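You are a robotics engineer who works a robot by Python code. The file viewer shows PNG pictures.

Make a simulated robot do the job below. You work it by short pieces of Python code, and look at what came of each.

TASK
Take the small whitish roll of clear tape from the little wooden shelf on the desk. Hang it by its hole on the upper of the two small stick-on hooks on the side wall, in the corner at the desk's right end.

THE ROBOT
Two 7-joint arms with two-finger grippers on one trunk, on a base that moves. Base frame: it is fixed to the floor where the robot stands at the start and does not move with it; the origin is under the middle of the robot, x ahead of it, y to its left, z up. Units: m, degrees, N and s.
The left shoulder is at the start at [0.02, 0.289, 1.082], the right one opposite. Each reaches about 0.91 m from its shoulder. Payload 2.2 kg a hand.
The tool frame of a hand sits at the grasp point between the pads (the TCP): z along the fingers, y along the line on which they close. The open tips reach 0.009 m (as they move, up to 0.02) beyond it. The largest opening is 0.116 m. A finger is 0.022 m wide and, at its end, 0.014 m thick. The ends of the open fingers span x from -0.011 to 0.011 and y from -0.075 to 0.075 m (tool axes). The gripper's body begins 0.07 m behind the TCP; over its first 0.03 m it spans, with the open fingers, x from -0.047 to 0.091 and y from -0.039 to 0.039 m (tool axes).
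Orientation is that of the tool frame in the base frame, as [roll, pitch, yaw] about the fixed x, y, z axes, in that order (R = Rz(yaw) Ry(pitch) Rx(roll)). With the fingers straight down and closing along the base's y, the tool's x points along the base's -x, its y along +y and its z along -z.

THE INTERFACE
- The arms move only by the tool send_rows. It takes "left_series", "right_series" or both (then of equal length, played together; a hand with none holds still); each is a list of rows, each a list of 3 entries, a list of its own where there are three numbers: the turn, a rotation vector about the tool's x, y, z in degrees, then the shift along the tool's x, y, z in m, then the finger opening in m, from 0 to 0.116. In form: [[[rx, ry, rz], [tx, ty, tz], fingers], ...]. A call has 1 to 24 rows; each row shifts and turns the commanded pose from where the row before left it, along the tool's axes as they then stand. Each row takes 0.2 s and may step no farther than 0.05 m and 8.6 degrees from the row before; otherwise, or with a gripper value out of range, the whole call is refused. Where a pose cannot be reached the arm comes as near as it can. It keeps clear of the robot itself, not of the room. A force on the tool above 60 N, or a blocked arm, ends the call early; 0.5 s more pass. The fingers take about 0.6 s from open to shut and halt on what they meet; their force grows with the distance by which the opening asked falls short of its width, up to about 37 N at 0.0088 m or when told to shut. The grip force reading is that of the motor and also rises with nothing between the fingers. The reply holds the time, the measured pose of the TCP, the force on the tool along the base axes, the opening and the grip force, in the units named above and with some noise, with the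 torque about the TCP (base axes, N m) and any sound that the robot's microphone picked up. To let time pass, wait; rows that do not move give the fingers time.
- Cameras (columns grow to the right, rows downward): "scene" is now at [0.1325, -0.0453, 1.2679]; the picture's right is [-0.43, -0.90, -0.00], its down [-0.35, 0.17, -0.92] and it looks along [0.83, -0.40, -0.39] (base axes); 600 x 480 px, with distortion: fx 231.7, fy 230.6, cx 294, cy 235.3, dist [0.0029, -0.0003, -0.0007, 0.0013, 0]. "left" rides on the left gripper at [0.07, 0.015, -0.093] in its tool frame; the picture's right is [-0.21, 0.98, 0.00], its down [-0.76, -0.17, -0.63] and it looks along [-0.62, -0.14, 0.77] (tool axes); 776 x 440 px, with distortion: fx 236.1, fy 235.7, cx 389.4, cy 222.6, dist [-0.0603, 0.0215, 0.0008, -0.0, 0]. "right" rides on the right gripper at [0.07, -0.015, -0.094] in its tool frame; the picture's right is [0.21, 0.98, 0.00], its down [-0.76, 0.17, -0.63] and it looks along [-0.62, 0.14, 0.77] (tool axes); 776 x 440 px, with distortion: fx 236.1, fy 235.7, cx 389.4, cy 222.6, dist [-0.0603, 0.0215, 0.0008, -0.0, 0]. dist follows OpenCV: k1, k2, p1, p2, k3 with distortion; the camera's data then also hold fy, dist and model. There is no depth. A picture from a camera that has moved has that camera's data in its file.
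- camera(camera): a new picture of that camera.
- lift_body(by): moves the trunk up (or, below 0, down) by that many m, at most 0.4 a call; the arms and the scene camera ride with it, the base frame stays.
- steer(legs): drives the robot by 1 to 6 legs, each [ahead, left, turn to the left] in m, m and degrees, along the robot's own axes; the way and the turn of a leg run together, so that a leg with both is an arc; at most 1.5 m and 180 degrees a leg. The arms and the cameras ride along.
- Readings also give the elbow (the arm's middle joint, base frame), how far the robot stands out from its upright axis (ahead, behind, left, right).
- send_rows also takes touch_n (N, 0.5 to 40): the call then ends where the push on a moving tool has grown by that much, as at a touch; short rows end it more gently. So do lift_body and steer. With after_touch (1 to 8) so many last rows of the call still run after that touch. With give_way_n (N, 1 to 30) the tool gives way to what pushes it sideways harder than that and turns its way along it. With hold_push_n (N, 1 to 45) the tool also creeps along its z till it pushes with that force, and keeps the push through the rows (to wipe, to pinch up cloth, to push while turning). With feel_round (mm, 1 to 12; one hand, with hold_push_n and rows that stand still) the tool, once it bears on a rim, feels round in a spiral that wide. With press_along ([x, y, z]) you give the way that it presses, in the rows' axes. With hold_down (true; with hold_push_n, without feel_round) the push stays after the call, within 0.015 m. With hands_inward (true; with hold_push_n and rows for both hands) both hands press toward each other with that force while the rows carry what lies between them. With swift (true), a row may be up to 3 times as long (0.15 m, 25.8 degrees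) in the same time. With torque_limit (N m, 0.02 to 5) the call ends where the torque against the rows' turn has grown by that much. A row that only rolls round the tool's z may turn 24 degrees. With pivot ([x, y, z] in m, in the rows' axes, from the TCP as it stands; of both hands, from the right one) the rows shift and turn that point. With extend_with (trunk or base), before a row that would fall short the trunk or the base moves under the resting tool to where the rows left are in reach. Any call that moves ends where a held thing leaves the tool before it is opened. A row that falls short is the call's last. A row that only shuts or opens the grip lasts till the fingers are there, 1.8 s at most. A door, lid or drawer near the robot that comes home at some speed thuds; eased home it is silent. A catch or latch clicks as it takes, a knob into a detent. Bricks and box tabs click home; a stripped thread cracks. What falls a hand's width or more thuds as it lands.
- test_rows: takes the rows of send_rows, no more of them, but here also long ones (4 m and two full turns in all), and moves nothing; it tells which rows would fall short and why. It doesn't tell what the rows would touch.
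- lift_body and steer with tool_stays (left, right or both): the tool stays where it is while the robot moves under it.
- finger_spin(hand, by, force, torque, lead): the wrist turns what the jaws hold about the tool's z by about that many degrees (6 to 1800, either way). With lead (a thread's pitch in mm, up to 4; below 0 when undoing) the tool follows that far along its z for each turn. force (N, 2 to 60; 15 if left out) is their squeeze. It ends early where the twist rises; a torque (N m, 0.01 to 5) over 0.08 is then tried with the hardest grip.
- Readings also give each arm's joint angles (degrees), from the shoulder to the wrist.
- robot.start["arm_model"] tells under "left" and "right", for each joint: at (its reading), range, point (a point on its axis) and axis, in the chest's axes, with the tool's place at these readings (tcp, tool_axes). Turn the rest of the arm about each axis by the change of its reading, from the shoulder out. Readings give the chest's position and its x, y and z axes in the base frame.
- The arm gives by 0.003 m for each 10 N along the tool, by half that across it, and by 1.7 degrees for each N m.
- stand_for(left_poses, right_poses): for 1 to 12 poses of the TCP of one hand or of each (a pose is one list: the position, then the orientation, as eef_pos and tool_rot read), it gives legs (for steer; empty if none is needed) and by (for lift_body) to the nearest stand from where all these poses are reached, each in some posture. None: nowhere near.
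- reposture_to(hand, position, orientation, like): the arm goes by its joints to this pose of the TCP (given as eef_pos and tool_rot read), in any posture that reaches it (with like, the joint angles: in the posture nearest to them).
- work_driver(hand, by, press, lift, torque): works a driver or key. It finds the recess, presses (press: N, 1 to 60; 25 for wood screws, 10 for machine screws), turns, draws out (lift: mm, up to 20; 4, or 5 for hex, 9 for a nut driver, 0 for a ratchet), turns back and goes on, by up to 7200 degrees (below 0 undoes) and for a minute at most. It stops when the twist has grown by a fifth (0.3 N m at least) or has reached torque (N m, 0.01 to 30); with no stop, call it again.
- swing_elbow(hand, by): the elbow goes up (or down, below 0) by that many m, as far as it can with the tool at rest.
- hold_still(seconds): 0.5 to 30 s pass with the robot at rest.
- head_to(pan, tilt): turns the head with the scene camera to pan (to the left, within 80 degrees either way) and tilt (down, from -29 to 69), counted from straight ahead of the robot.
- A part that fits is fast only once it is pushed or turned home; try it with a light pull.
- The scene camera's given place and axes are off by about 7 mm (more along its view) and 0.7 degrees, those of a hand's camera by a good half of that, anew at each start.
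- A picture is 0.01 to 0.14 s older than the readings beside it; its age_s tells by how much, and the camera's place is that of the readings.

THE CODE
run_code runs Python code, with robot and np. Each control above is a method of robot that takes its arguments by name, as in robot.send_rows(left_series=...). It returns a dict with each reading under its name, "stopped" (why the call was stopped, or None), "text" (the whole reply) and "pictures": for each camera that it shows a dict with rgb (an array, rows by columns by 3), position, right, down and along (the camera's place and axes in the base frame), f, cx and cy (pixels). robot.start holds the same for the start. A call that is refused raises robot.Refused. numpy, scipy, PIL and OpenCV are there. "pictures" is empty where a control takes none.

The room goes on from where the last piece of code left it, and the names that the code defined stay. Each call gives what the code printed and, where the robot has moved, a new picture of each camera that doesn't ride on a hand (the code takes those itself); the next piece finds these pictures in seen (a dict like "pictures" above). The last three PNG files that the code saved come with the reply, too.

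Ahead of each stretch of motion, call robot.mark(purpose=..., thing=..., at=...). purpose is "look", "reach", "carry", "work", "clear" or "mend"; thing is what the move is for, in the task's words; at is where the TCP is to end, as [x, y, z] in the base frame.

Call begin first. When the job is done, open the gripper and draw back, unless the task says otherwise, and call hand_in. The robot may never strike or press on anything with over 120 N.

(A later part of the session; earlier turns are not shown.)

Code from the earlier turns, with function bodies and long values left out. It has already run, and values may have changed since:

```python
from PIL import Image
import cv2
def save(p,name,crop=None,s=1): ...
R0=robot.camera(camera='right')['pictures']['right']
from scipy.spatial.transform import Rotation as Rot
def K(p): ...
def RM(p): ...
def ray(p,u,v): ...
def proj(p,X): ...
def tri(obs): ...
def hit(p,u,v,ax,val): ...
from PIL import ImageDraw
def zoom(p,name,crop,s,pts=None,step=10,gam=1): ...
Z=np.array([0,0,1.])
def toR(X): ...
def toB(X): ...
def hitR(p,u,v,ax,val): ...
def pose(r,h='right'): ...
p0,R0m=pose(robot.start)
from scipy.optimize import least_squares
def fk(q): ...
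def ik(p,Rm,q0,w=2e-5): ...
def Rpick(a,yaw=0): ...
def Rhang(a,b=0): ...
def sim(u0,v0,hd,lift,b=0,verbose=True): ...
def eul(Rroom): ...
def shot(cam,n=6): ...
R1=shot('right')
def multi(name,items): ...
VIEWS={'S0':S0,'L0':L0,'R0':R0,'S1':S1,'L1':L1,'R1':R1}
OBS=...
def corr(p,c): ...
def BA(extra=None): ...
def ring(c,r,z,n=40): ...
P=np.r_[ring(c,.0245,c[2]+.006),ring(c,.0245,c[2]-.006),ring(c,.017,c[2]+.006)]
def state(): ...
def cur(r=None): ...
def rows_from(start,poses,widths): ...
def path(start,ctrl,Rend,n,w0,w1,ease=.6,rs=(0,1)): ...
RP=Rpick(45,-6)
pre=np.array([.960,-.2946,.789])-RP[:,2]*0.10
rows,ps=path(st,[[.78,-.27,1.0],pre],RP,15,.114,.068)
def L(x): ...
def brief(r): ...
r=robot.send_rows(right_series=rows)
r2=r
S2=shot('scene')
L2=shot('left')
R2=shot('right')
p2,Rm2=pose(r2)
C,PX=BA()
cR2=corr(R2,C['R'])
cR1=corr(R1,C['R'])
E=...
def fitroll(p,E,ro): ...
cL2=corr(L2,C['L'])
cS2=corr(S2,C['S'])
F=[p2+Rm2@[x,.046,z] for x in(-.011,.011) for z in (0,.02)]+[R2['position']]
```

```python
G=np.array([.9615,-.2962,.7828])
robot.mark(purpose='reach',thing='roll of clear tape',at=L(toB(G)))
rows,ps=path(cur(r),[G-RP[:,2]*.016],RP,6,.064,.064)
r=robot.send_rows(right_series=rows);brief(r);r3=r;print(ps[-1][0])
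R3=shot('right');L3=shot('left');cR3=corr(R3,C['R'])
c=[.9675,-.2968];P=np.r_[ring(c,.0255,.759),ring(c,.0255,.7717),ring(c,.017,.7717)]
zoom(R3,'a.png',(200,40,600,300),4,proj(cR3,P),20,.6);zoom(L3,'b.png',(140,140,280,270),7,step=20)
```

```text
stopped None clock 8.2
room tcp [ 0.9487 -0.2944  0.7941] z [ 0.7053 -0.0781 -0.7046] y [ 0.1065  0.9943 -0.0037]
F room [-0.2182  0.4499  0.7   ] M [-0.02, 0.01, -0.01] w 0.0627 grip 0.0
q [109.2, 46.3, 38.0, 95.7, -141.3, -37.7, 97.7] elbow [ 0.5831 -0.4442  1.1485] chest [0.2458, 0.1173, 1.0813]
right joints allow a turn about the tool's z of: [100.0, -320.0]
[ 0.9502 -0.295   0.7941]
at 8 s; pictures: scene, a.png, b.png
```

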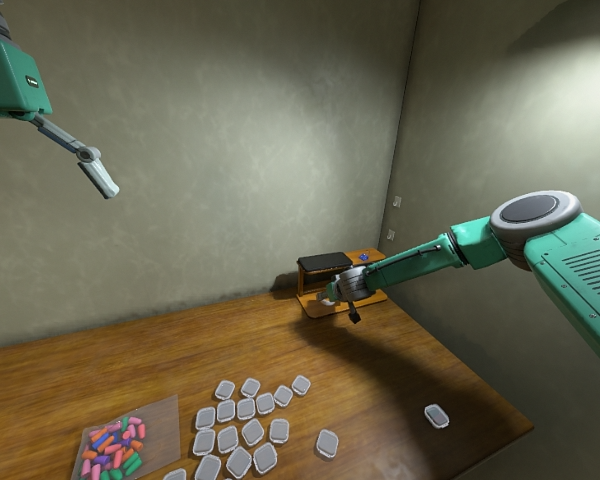

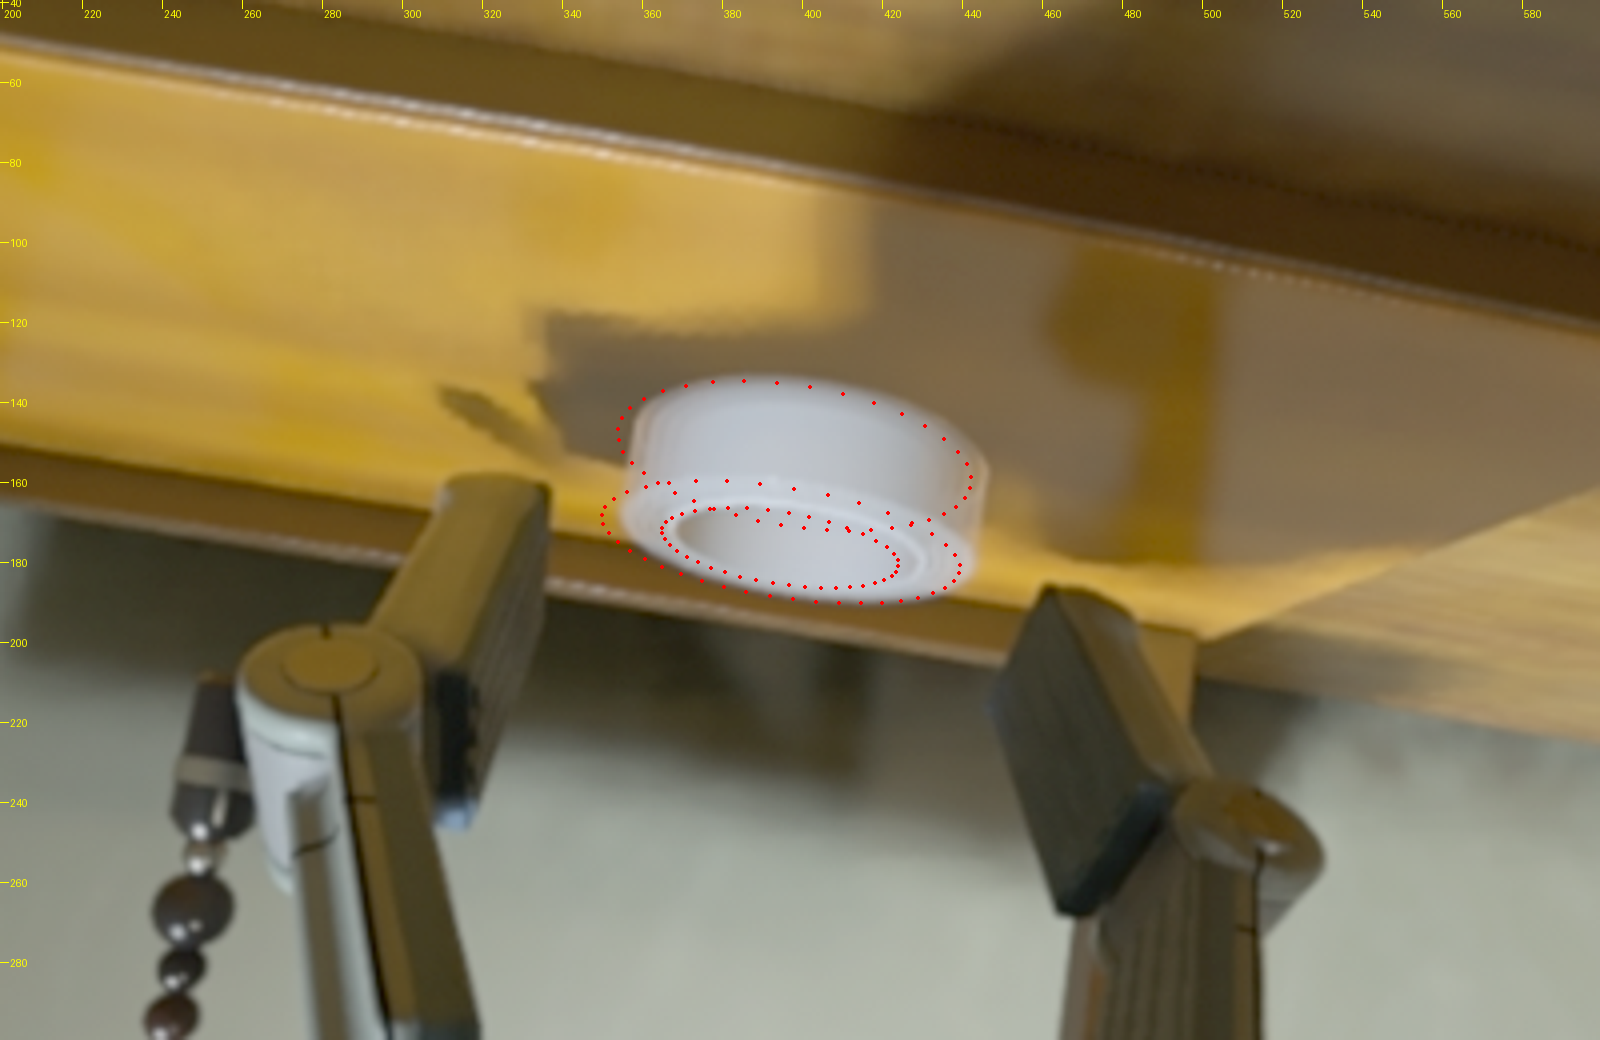

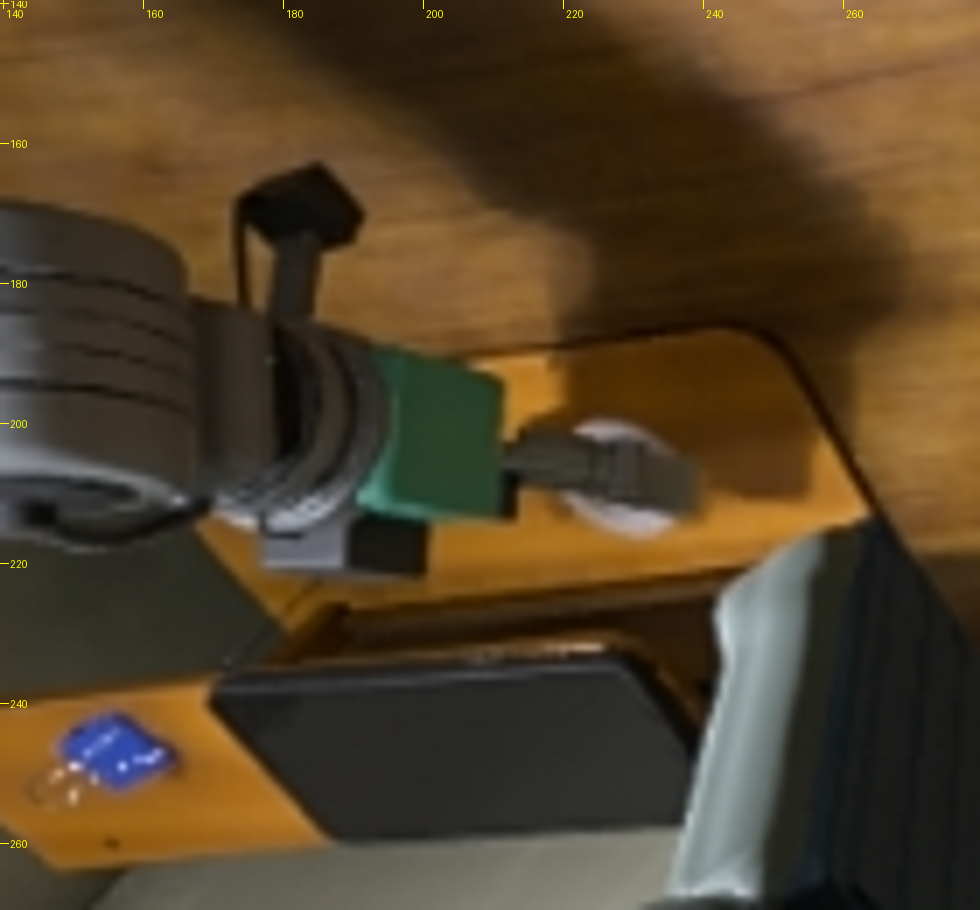

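```python
G=np.array([.9622,-.2945,.7825])
robot.mark(purpose='reach',thing='roll of clear tape',at=L(toB(G)))
rows,ps=path(cur(r),[G],RP,3,.064,.064)
r=robot.send_rows(right_series=rows,touch_n=3);brief(r);r4=r
R4=shot('right');cR4=corr(R4,C['R'])
c=[.9675,-.2945];P=np.r_[ring(c,.0255,.759),ring(c,.0255,.7717),ring(c,.017,.7717)]
zoom(R4,'a.png',(200,60,600,320),4,proj(cR4,P),20,.6)
if r['stopped'] is None and np.linalg.norm(cur(r)[0]-G)<.002:
    r=robot.send_rows(right_series=[[[0,0,0],[0,0,0],.044]]);brief(r);r5=r
    R5=shot('right');cR5=corr(R5,C['R'])
    zoom(R5,'b.png',(200,60,600,320),4,proj(cR5,P),20,.6)
```

```text
stopped None clock 9.5
room tcp [ 0.961  -0.2962  0.7842] z [ 0.705  -0.0691 -0.7058] y [0.1036 0.9946 0.0062]
F room [0.9761 0.829  1.8   ] M [0.01, 0.03, -0.02] w 0.0627 grip 0.1
q [106.7, 44.9, 38.8, 91.8, -141.4, -35.4, 98.0] elbow [ 0.5908 -0.4331  1.1375] chest [0.2458, 0.1172, 1.0813]
right joints allow a turn about the tool's z of: [130.0, -320.0]
at 9 s; pictures: scene, a.png
```

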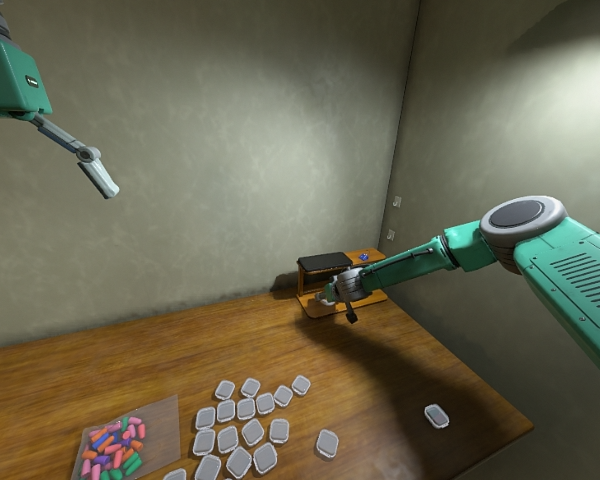

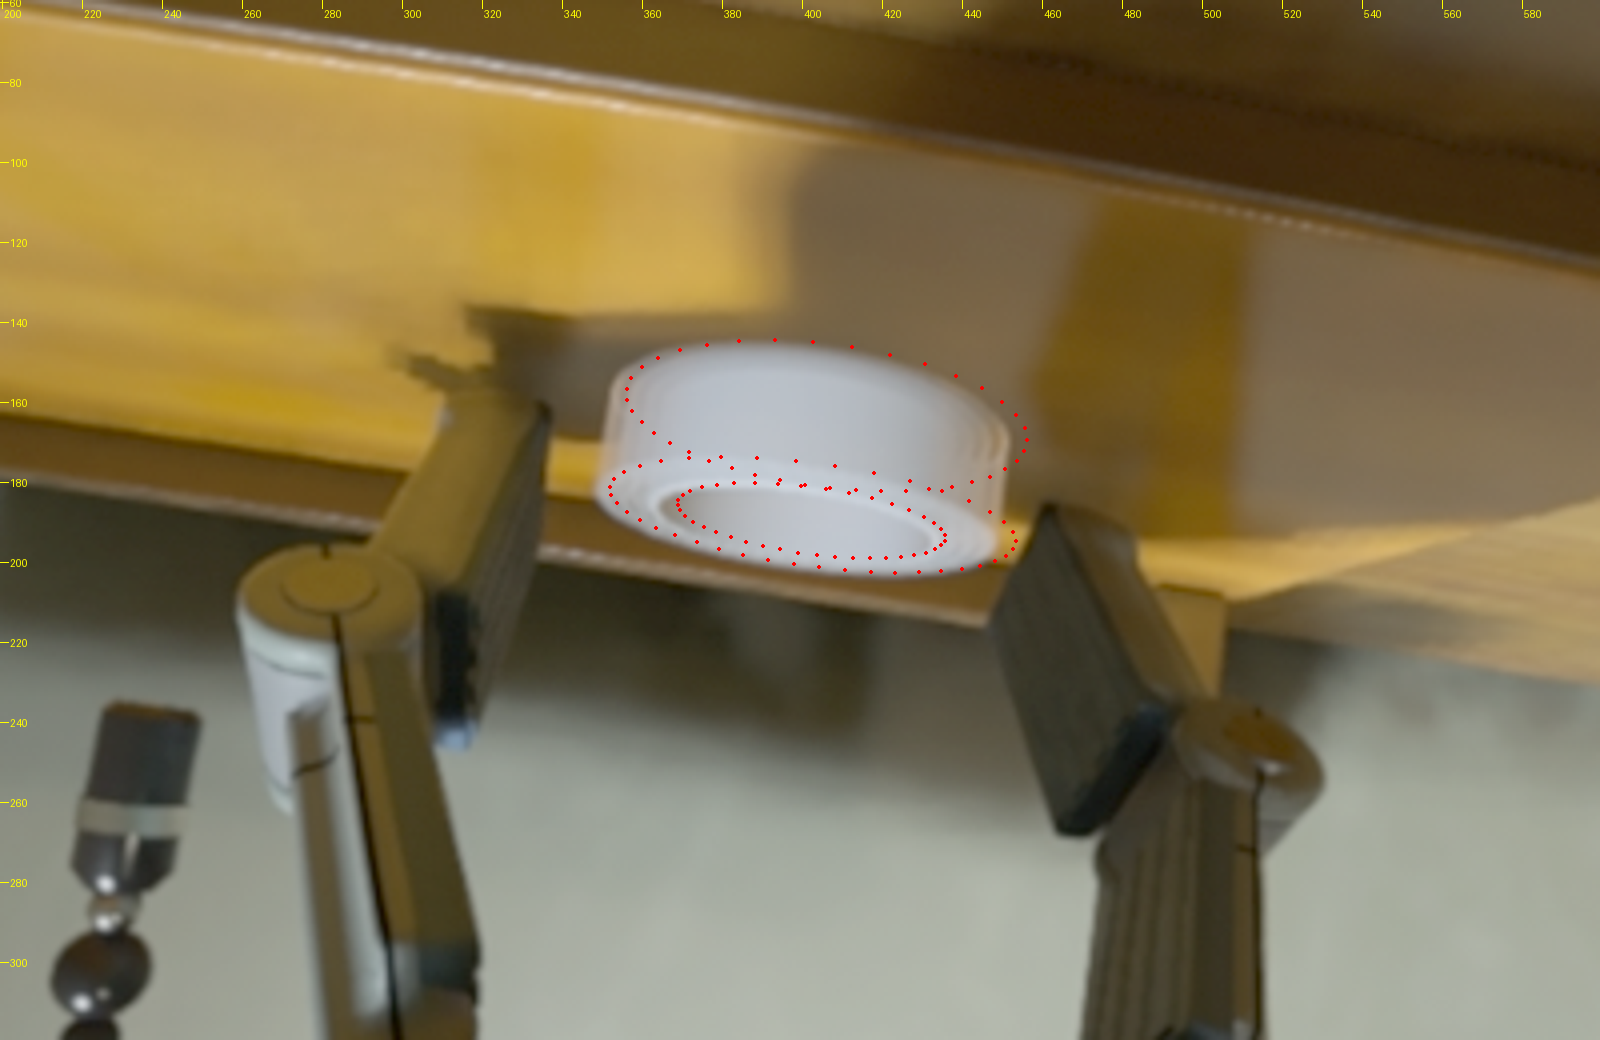

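```python
ts=[];Rs=[]
for p,rr in[(R0,robot.start),(R2,r2),(R3,r3),(R4,r4)]:
    pp,Rm=pose(rr);ts.append((p['position']-pp)@Rm);Rs.append(Rm.T@RM(p))
print(np.array(ts));print(Rot.from_matrix(Rs).as_euler('xyz',degrees=True))
Rc=Rot.from_matrix(Rs).mean().as_matrix();tc=np.array([.07,-.015,-.094]);print(Rc.T)
def toolcam(p):
    q=dict(p);q['position']=tc;q['right'],q['down'],q['along']=Rc.T;return corr(q,C['R'])
T4=toolcam(R4)
def circ(c,n,r,m=360):
    n=n/np.linalg.norm(n);a=np.cross(n,[0,1,0]);a/=np.linalg.norm(a);b=np.cross(n,a);t=np.linspace(0,2*np.pi,m,endpoint=False)
    return c+r*(np.outer(np.cos(t),a)+np.outer(np.sin(t),b))
def pd(Q,uv):
    A=Q;B=np.roll(Q,-1,0);d=B-A;t=np.clip(((uv-A)*d).sum(1)/(d*d).sum(1),0,1);e=uv-A-t[:,None]*d;k=np.argmin((e*e).sum(1));return np.linalg.norm(e[k])*np.sign(d[k,0]*e[k,1]-d[k,1]*e[k,0])
def fitT(p,E,ro,n0=None):
    def N(x): return n0 if n0 is not None else np.array([-np.cos(x[5]),x[6],-np.sin(x[5])])
    def f(x):
        out=[1e-3*(x[5]-.785),1e-3*x[6]];n=N(x)
        for k,pts in E.items():
            Q=proj(p,circ(x[:3]+(n*x[3] if k[0]=='t' else 0),n,ro if k[1]=='o' else x[4]))
            out+=[pd(Q,np.array(uv)) for uv in pts]
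        return out
    s=least_squares(f,[.012,0,.021,.0127,.017,.785,0],x_scale=[.001]*5+[.03]*2);return s.x[:5],N(s.x),np.std(s.fun)
E4={'to':[(348,182),(356,190),(380,198.5),(400,202),(425,203),(443,200),(448.5,195),(400,175),(372,173.5)],'ti':[(364.5,185),(380,181),(410,183.5),(432,194.5),(415,198.5),(385,195)],'bo':[(352,157),(365,147.5),(388,144.5),(410,146.5),(430,152),(446,162),(451.5,170)]}
n4=pose(r4)[1].T@Z
for ro in(.025,.0255):
    x,n,e=fitT(T4,E4,ro,n4);print(x,n,e,'pad corner above underside',(np.array([.0105,0,.0195])-x[:3])@n,'ahead',(np.array([.0105,0,.0195])-x[:3])@np.array([-.707,0,.707]))
print(fitT(T4,E4,.0255))
```

```text
[[ 0.0703 -0.0141 -0.0941]
 [ 0.0708 -0.0154 -0.0945]
 [ 0.0707 -0.0151 -0.095 ]
 [ 0.0703 -0.0154 -0.093 ]]
[[-39.2876   0.0293  77.5544]
 [-39.2362  -0.0976  77.6199]
 [-39.1488   0.0246  77.6457]
 [-39.3254  -0.0683  77.7328]]
[[ 0.2141  0.9768  0.0005]
 [-0.7564  0.1661 -0.6327]
 [-0.6181  0.1351  0.7744]]
[0.0136 0.0004 0.0197 0.0125 0.0168] [-0.7083  0.0062 -0.7058] 0.44980515248550623 pad corner above underside 0.0023578266520689825 ahead 0.0020562626620019434
[0.0126 0.0007 0.0219 0.0128 0.0171] [-0.7083  0.0062 -0.7058] 0.449805152614044 pad corner above underside 0.003187080639718926 ahead -0.00022875920549264456
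(array([0.0124, 0.0007, 0.0221, 0.0127, 0.0171]), array([-0.7034,  0.0091, -0.7108]), np.float64(0.4214174578136308))
at 9 s; pictures: none, as the robot has not moved
```

```python
r=robot.send_rows(right_series=[[[0,0,0],[0,0,0],.044]]);brief(r);r5=r
R5=shot('right');T5=toolcam(R5)
zoom(R5,'b.png',(300,110,500,250),7,None,10,.6)
```

```text
stopped None clock 10.5
room tcp [ 0.9607 -0.2964  0.7837] z [ 0.7054 -0.0656 -0.7058] y [0.1011 0.9948 0.0086]
F room [ 0.6681 -0.2317 -0.1   ] M [-0.01, -0.03, 0.03] w 0.0485 grip 21.9
q [106.8, 44.9, 38.6, 91.7, -141.1, -35.0, 97.7] elbow [ 0.5914 -0.4357  1.1361] chest [0.2457, 0.1173, 1.0813]
right joints allow a turn about the tool's z of: [130.0, -320.0]
at 11 s; pictures: scene, b.png
```

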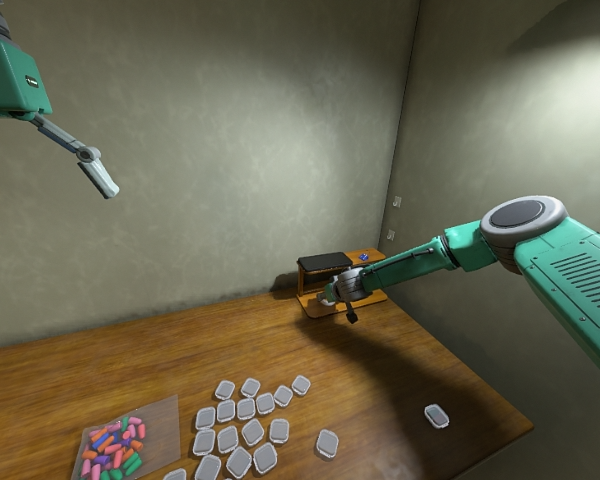

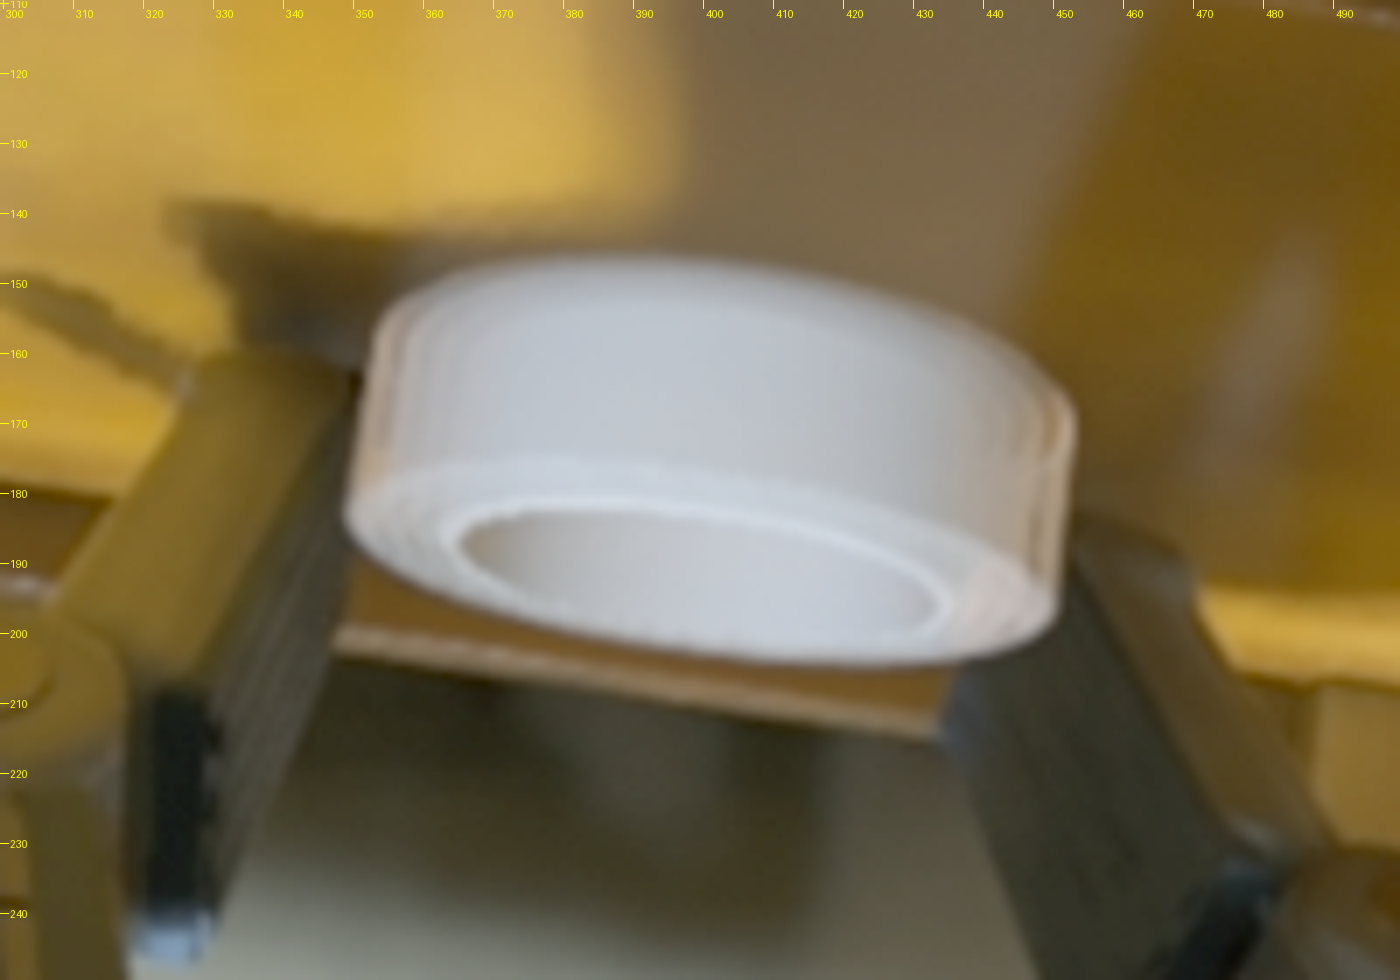

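```python
cb=np.array([.0127,.0009,.0207]);nn=np.array([-.706,.007,-.708]);RO=.0253;TK=.0126;RI=.017
def boxpts(x,y,z,n=6): return np.array(np.meshgrid(np.linspace(*x,n),np.linspace(*y,n),np.linspace(*z,n))).reshape(3,-1).T
HAND=np.r_[boxpts((-.011,.011),(-.046,.046),(-.07,.02)),boxpts((-.047,.03),(-.04,.04),(-.14,-.07)),boxpts((.06,.092),(-.03,0),(-.12,-.08)),boxpts((-.06,.06),(-.06,.06),(-.27,-.15))]
ROLL=np.r_[circ(cb,nn,RO,24),circ(cb+nn*TK,nn,RO,24)]
def dbox(Pt,l,h): return np.linalg.norm(np.maximum(0,np.maximum(np.array(l)-Pt,Pt-np.array(h))),axis=1).min()
def check(ps,pts):
    for p,Rm in ps:
        Q=pts@Rm.T+p
        print(np.round(p,3),'board %.3f pendant %.3f side %.3f back %.3f low %.3f'%(dbox(Q,[.948,-.52,.886],[1.045,-.195,.915]),dbox(Q,[.937,-.362,.8],[.947,-.352,.9]),Q[:,1].min()+.597,1.095-Q[:,0].max(),Q[:,2].min()))
RH=Rhang(45)
def tcp_for(c): return np.array(c)-RH@cb
PH=tcp_for([1.0445,-.535,1.057])
rows,ps=path(cur(r),[[.84,-.283,.90],[.80,-.36,1.06],PH],RH,24,.044,.044,ease=.6,rs=(.17,.97))
check(ps,np.r_[HAND,ROLL]);print(max(np.linalg.norm(x[0]) for x in rows),max(np.linalg.norm(x[1]) for x in rows))
print(robot.test_rows(right_series=rows)['text'])
```

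```text
[ 0.955 -0.296  0.79 ] board 0.014 pendant 0.011 side 0.247 back 0.109 low 0.766
[ 0.948 -0.295  0.796] board 0.014 pendant 0.011 side 0.247 back 0.116 low 0.773
[ 0.941 -0.295  0.804] board 0.020 pendant 0.010 side 0.248 back 0.123 low 0.780
[ 0.932 -0.295  0.814] board 0.028 pendant 0.009 side 0.248 back 0.132 low 0.790
[ 0.922 -0.295  0.826] board 0.038 pendant 0.009 side 0.247 back 0.142 low 0.802
[ 0.911 -0.297  0.84 ] board 0.044 pendant 0.011 side 0.246 back 0.153 low 0.816
[ 0.9   -0.299  0.857] board 0.043 pendant 0.021 side 0.250 back 0.164 low 0.832
[ 0.888 -0.303  0.876] board 0.035 pendant 0.031 side 0.245 back 0.176 low 0.848
[ 0.878 -0.309  0.897] board 0.039 pendant 0.040 side 0.237 back 0.186 low 0.864
[ 0.87  -0.318  0.92 ] board 0.047 pendant 0.042 side 0.228 back 0.194 low 0.882
[ 0.865 -0.329  0.943] board 0.053 pendant 0.048 side 0.217 back 0.199 low 0.901
[ 0.865 -0.342  0.965] board 0.060 pendant 0.059 side 0.205 back 0.199 low 0.920
[ 0.869 -0.358  0.986] board 0.065 pendant 0.069 side 0.191 back 0.195 low 0.938
[ 0.878 -0.375  1.004] board 0.068 pendant 0.073 side 0.176 back 0.186 low 0.955
[ 0.892 -0.393  1.02 ] board 0.071 pendant 0.082 side 0.161 back 0.172 low 0.969
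[ 0.909 -0.412  1.032] board 0.074 pendant 0.096 side 0.146 back 0.156 low 0.981
[ 0.928 -0.43   1.041] board 0.077 pendant 0.110 side 0.131 back 0.137 low 0.991
[ 0.947 -0.447  1.048] board 0.083 pendant 0.119 side 0.118 back 0.117 low 0.998
[ 0.967 -0.462  1.052] board 0.088 pendant 0.122 side 0.106 back 0.098 low 1.003
[ 0.984 -0.475  1.055] board 0.092 pendant 0.115 side 0.095 back 0.080 low 1.001
[ 1.    -0.486  1.057] board 0.090 pendant 0.105 side 0.086 back 0.064 low 1.000
[ 1.014 -0.496  1.058] board 0.084 pendant 0.099 side 0.078 back 0.050 low 0.998
[ 1.027 -0.504  1.058] board 0.083 pendant 0.098 side 0.069 back 0.037 low 0.998
[ 1.039 -0.511  1.058] board 0.083 pendant 0.098 side 0.062 back 0.025 low 0.998
7.520642846406165 0.02789868039205528
every row is in reach
at 11 s; pictures: scene
```

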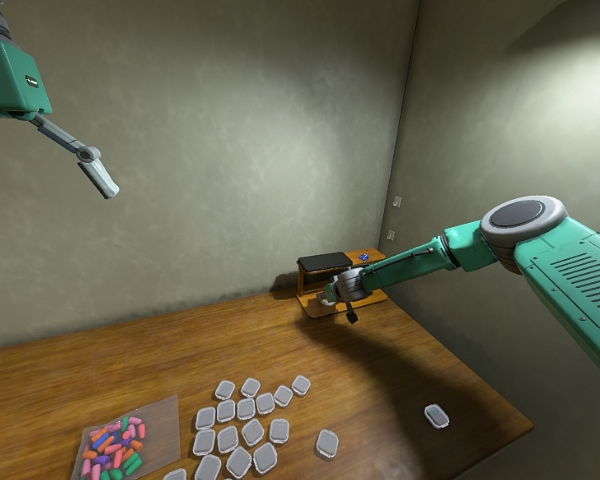

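```python
bw=[hitR(cR2,*uv,1,-.597) for uv in[(94.5,439),(138,300),(175,160)]];print(bw)
assert min(b[0] for b in bw)>1.085
robot.mark(purpose='carry',thing='roll of clear tape',at=L(toB(PH)))
r=robot.send_rows(right_series=rows);brief(r);r6=r
R6=shot('right');L6=shot('left');S6=shot('scene');cR6=corr(R6,C['R'])
HK=['pTN','pTF','pBN','tip','obend','ibend','root']
zoom(R6,'a.png',(200,0,600,260),4,proj(cR6,[PX[k] for k in HK]),20,.8)
multi('b.png',[(L6,(0,200,200,440),4,None,20),(S6,(340,150,460,260),6,None,20)])
```

```text
[array([ 1.1045, -0.597 ,  1.1619]), array([ 1.1037, -0.597 ,  0.9981]), array([ 1.103, -0.597,  0.802])]
stopped None clock 15.9
room tcp [ 1.0415 -0.5104  1.0579] z [ 0.7071 -0.7071 -0.0017] y [-0.0037 -0.0012 -1.    ]
F room [ 0.18   -0.6462 -0.1   ] M [-0.02, 0.0, 0.01] w 0.0485 grip 22.1
q [124.2, 29.5, 9.5, 72.1, -147.2, -57.9, 43.5] elbow [ 0.6019 -0.3667  1.2371] chest [0.2473, 0.1181, 1.0826]
right joints allow a turn about the tool's z of: [150.0, -340.0]
at 16 s; pictures: scene, a.png, b.png
```

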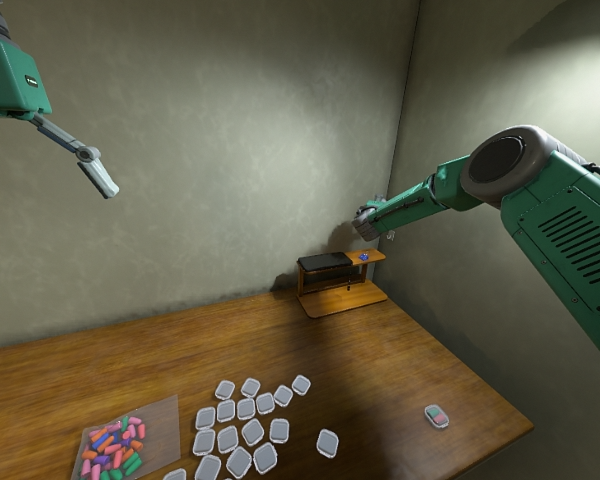

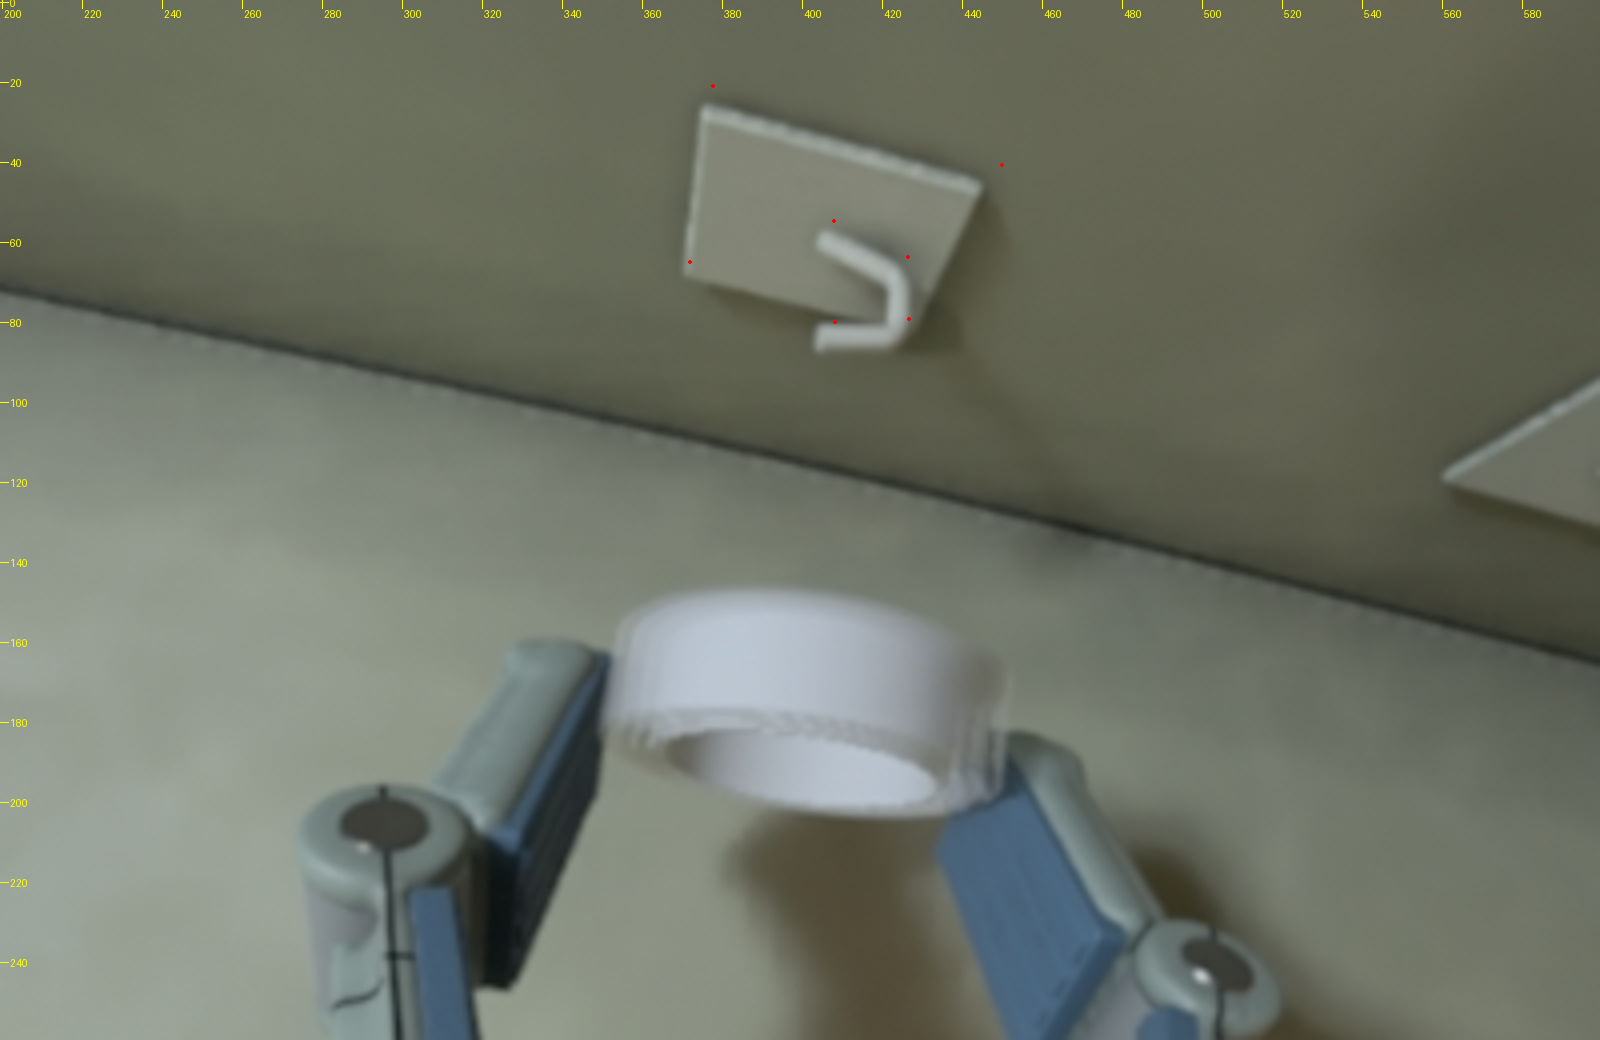

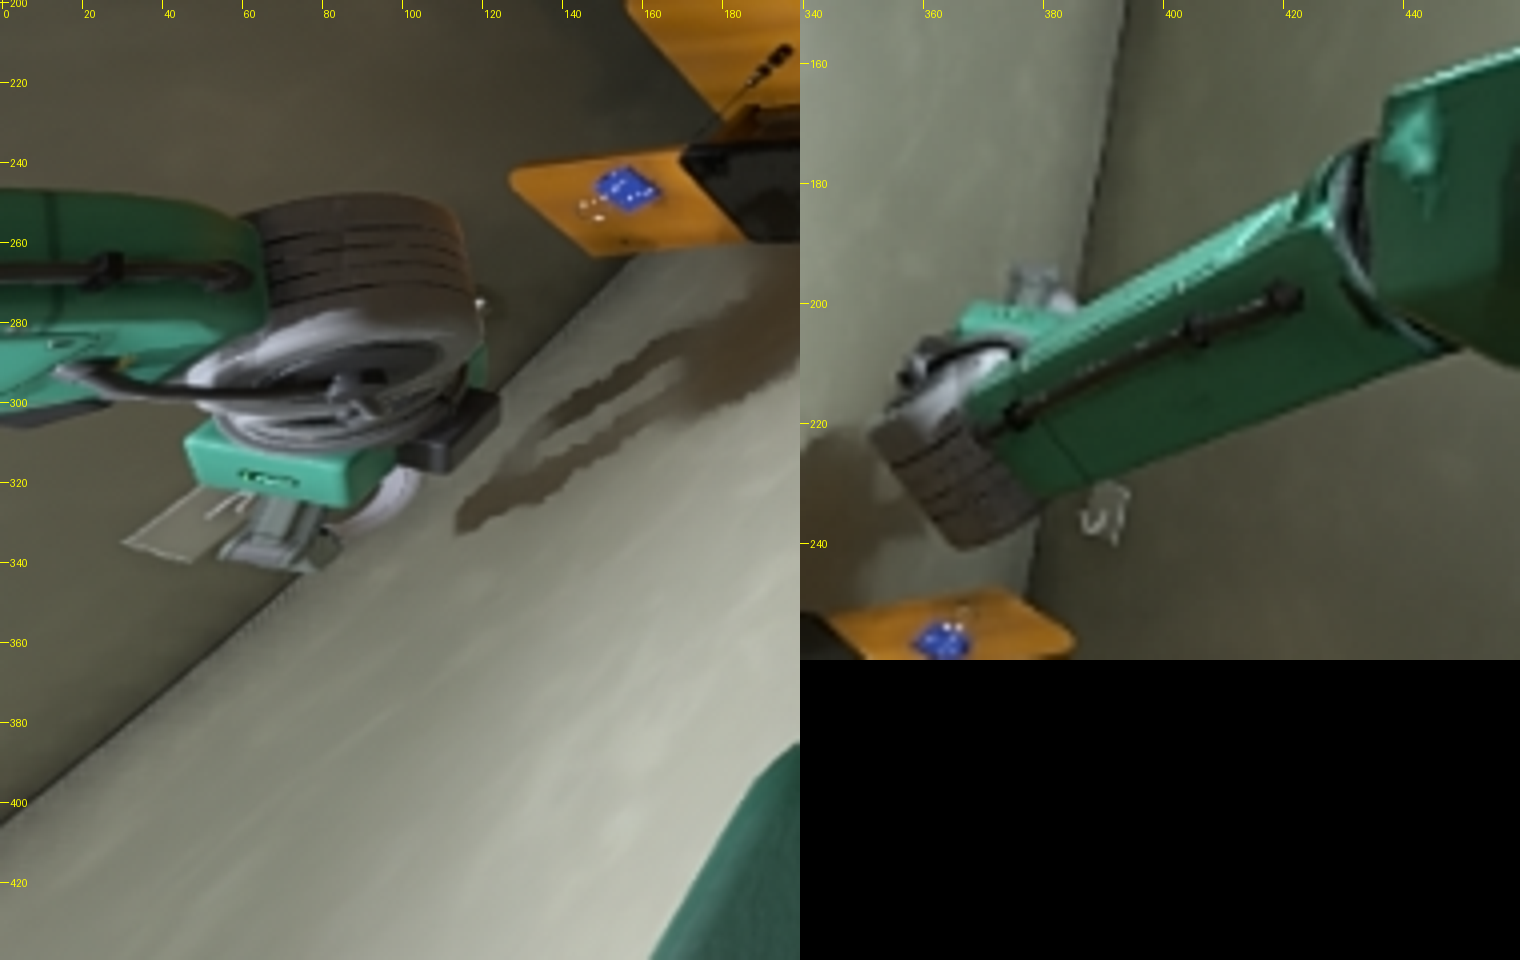

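```python
zoom(R6,'a.png',(360,15,455,100),11,None,10,.8)
def rect(p,name,u,vr=(-.605,-.56),zr=(1.02,1.095),s=12000,gam=.8):
    vs=np.arange(vr[1],vr[0],-1/s);zs=np.arange(zr[1],zr[0],-1/s)
    VV,ZZ=np.meshgrid(vs,zs);Q=proj(p,toB(np.c_[np.full(VV.size,u),VV.ravel(),ZZ.ravel()])).reshape(*VV.shape,2).astype(np.float32)
    a=cv2.remap(p['rgb'],Q[...,0],Q[...,1],cv2.INTER_CUBIC);im=Image.fromarray((255*(a/255.)**gam).astype(np.uint8));d=ImageDraw.Draw(im)
    for v in np.arange(vr[0],vr[1],.005):x=(vr[1]-v)*s;d.line([x,0,x,im.height],fill=(200,200,0));d.text((x+2,2),'%.0f'%(v*1000),fill='yellow')
    for z in np.arange(zr[0],zr[1],.005):y=(zr[1]-z)*s;d.line([0,y,im.width,y],fill=(200,200,0));d.text((2,y),'%.0f'%(z*1000),fill='yellow')
    im.save(name)
O6=dict(pTN=(374.8,25.5),pTF=(370.5,68),pBN=(445,44.5),tip=(404.5,83.8),obend=(423,82.8),ibend=(423.3,68),root=(405,59.3))
for k,uv in O6.items():
    X,e=tri([(corr(VIEWS[v],C[v[0]]),*w) for v,w in OBS[k].items()]+[(cR6,*uv)]*3);print(k,toR(X),e[-1],hitR(cR6,*uv,0,toR(PX[k])[0]+.002))
rect(cR6,'b.png',1.0462)
```

```text
pTN [ 1.0306 -0.5942  1.0829] [ 1.4 -3. ] [ 1.0331 -0.5949  1.0834]
pTF [ 1.0589 -0.5937  1.083 ] [ 0.6 -1.4] [ 1.0609 -0.5944  1.0833]
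pBN [ 1.0313 -0.5954  1.0468] [ 3.  -2.6] [ 1.0327 -0.5949  1.0477]
tip [ 1.0444 -0.5782  1.0625] [ 2.2 -1.7] [ 1.0467 -0.5786  1.0632]
obend [ 1.0436 -0.5808  1.0529] [ 2.  -1.6] [ 1.0458 -0.5813  1.0535]
ibend [ 1.0439 -0.5902  1.0539] [ 2.  -2.3] [ 1.0464 -0.5908  1.0544]
root [ 1.0442 -0.5924  1.0645] [ 1.7 -1.7] [ 1.0462 -0.5928  1.0651]
at 16 s; pictures: a.png, b.png
```

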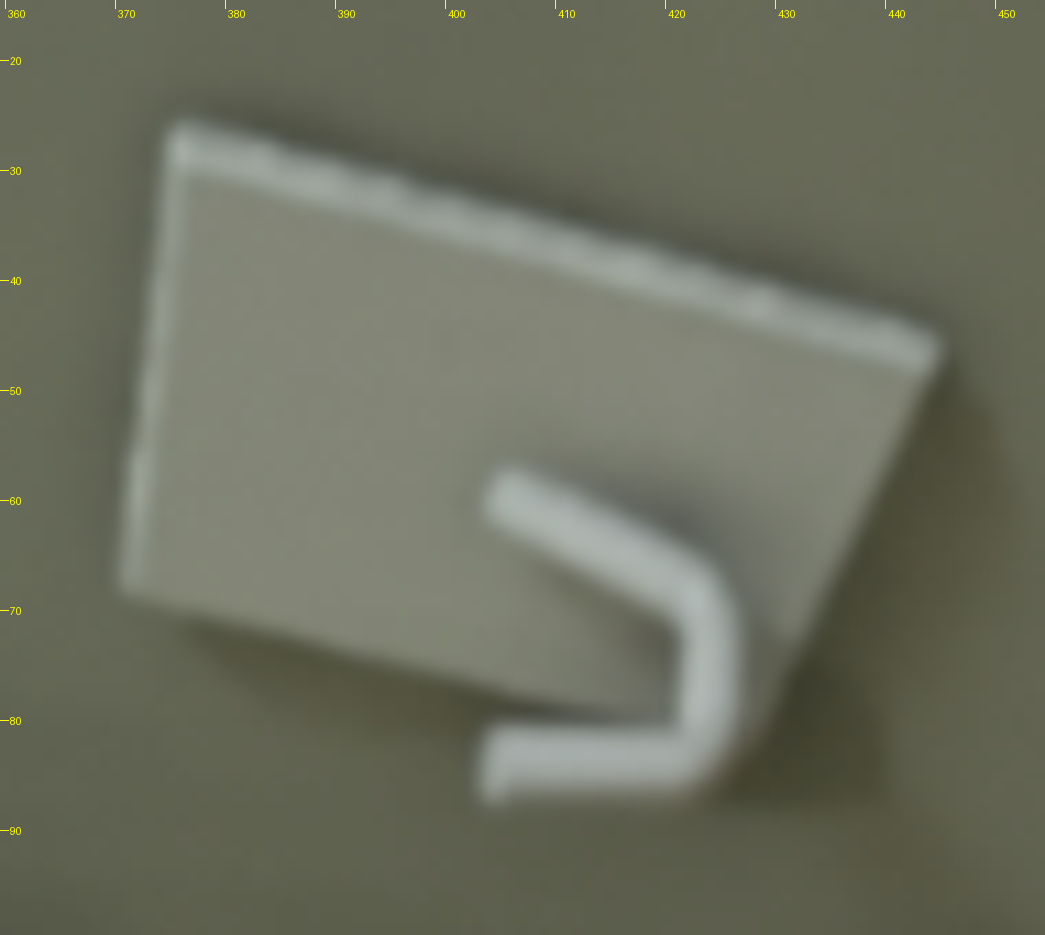

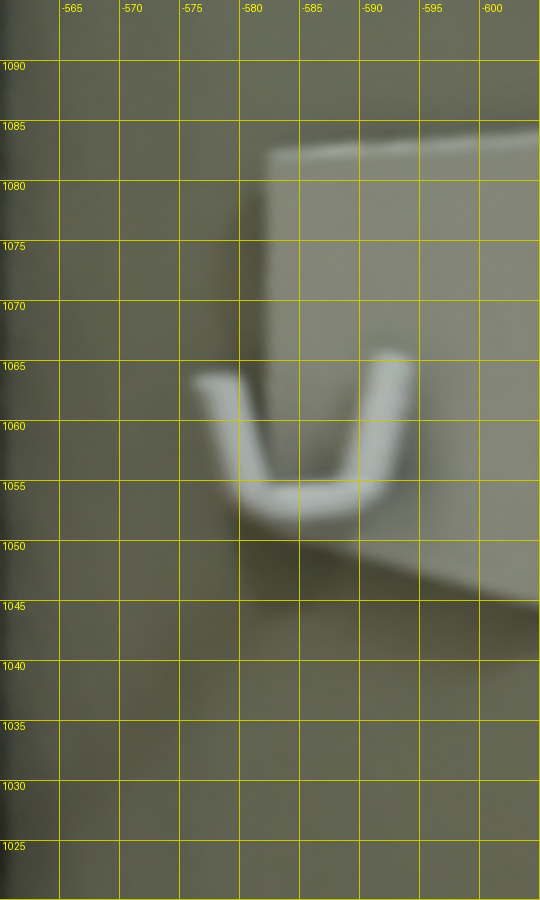

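```python
p,Rm=cur(r);print('roll',p+Rm@cb,Rm@nn)
def shift(d,n,w,ease=.6,**kw):
    p,Rm=cur(r);rows,ps=path((p,RH),[p+np.array(d)],RH,n,w,w,ease=ease);return robot.send_rows(right_series=rows,**kw)
robot.mark(purpose='carry',thing='roll of clear tape',at=L(toB(tcp_for([1.046,-.593,1.049]))))
r=shift([-.0005,-.038,-.003],5,.044);brief(r);r7=r
p,Rm=cur(r);print('roll',p+Rm@cb,Rm@nn)
R7=shot('right');cR7=corr(R7,C['R']);T7=toolcam(R7)
RP_=np.r_[circ(cb,nn,RO,48),circ(cb+nn*TK,nn,RO,48),circ(cb+nn*TK,nn,RI,48)]
zoom(R7,'a.png',(320,80,480,220),8,proj(T7,RP_),10,.8)
```

```text
roll [ 1.0472 -0.534   1.057 ] [-0.0014  0.9998 -0.0082]
stopped None clock 18.0
room tcp [ 1.0381 -0.5479  1.0568] z [ 0.7071 -0.7071 -0.0017] y [-0.0037 -0.0012 -1.    ]
F room [ 0.0382  0.1963 -0.5   ] M [0.04, 0.0, -0.06] w 0.0485 grip 22.0
q [123.6, 31.9, 7.7, 69.2, -149.4, -54.1, 44.5] elbow [ 0.5963 -0.3806  1.2285] chest [0.2474, 0.1179, 1.0826]
right joints allow a turn about the tool's z of: [140.0, -330.0]
roll [ 1.0438 -0.5716  1.0559] [-0.0014  0.9998 -0.0082]
at 18 s; pictures: scene, a.png
```

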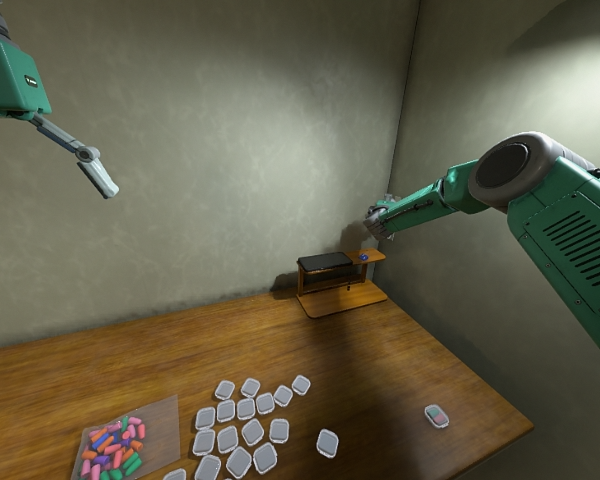

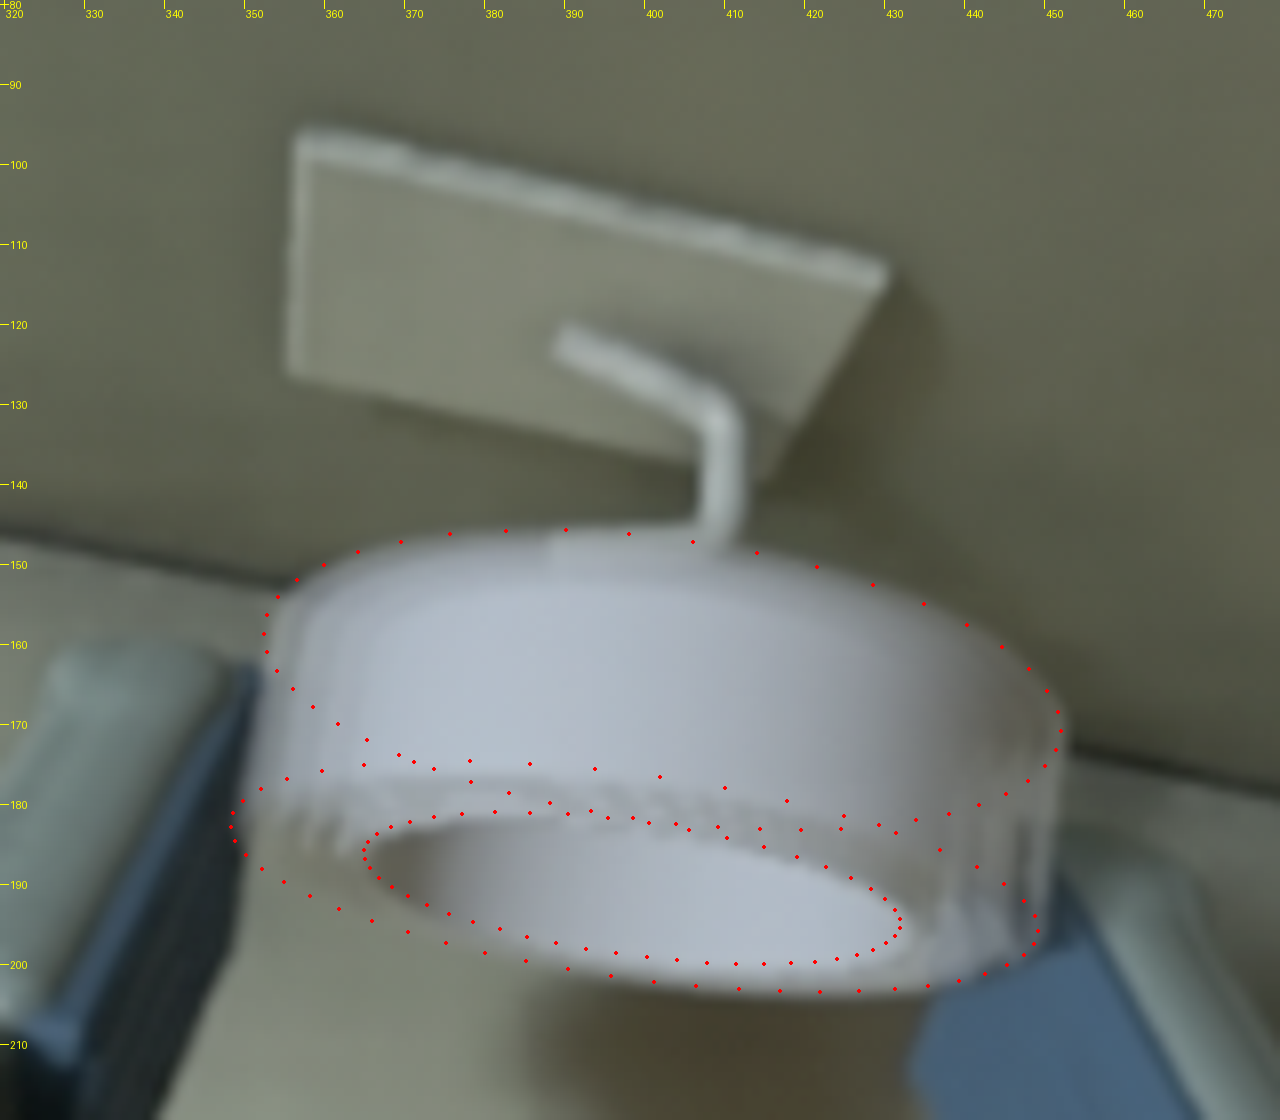

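```python
O6=dict(wTN=(374.8,25.3),fTN=(374.3,29.3),wBN=(445.3,44.5),fBN=(443.8,48.6),fTF=(370.3,68.3),tip=(403.2,83.6),obend=(423,82.8),ibend=(423.3,68),root=(404.3,59))
O7=dict(wTN=(356.3,95.2),fTN=(356,99.3),wBN=(430.7,112.3),fBN=(429.6,116),fTF=(355.3,126.6),fBF=(415.3,139.5),tip=(388.3,149.3),ibend=(409,130.5),root=(389.2,121.8))
T6=toolcam(R6)
def model(m):
    w,h,t=m[:3]
    return dict(wTN=[-w/2,-t,h/2],fTN=[-w/2,0,h/2],wBN=[-w/2,-t,-h/2],fBN=[-w/2,0,-h/2],fTF=[w/2,0,h/2],fBF=[w/2,0,-h/2],tip=[0,m[3],m[4]],obend=[0,m[5],m[6]],ibend=[0,m[7],m[8]],root=[0,m[9],m[10]])
def resv(T,O,M,x):  # x: roll underside centre in plate frame, small rotation
    Rm=Rot.from_rotvec(x[3:]).as_matrix()@RH;t=x[:3]-Rm@cb
    return np.concatenate([(proj(T,(np.array(M[k])-t)@Rm)[0]-uv)/.4 for k,uv in O.items()])
def f(x):
    M=model(x[:11]);a=x[11:17];b=x[17:23]
    return np.r_[resv(T6,O6,M,a),resv(T7,O7,M,b),(b[:3]-a[:3]-[-.0015,-.0378,-.0022])/.0009,a[3:]/.012,(b[3:]-a[3:])/.004,(x[0]-.028)/.001,(x[1]-.0364)/.0006]
x0=np.r_[.028,.036,.002,.015,-.002,.012,-.012,.003,-.011,0,0,0,.06,-.008,0,0,0,0,.022,-.01,0,0,0]
s=least_squares(f,x0,x_scale=.001);HM=model(s.x[:11]);print({k:np.round(np.array(v)*1000,1) for k,v in HM.items()});print(s.x[11:14],np.degrees(s.x[14:17]),s.x[17:20],np.degrees(s.x[20:]));print(np.round(s.fun,1));print(np.sqrt(np.diag(np.linalg.inv(s.jac.T@s.jac)))[17:]);x7=s.x[17:]
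```

```text
{'wTN': array([-13.5,  -2.2,  18.2]), 'fTN': array([-13.5,   0. ,  18.2]), 'wBN': array([-13.5,  -2.2, -18.2]), 'fBN': array([-13.5,   0. , -18.2]), 'fTF': array([13.5,  0. , 18.2]), 'fBF': array([ 13.5,   0. , -18.2]), 'tip': array([ 0. , 15.2, -1.7]), 'obend': array([  0. ,  11.6, -12.4]), 'ibend': array([  0. ,   2.5, -11.3]), 'root': array([0., 0., 0.])}
[-0.0017  0.0633 -0.0073] [0.0393 0.0747 0.2944] [-0.003   0.0251 -0.0098] [0.1154 0.0862 0.315 ]
[ 0.3  0.1 -0.2 -0.4 -1.3  0.3  1.3 -0.7 -0.2  0.1  0.4  0.8 -0.   0.
 -0.3 -0.1 -0.2  0.   0.8 -0.2 -0.5  0.1 -1.  -0.3  0.4  0.6 -0.2  0.2
  0.6  0.1 -0.4 -0.7  0.3  0.1  0.2 -0.   0.2 -0.4 -0.3  0.1  0.1  0.4
  0.3  0.1  0.1 -0.9  0.1]
[0.0016 0.0009 0.0002 0.0052 0.0054 0.009 ]
at 18 s; pictures: none, as the robot has not moved
```

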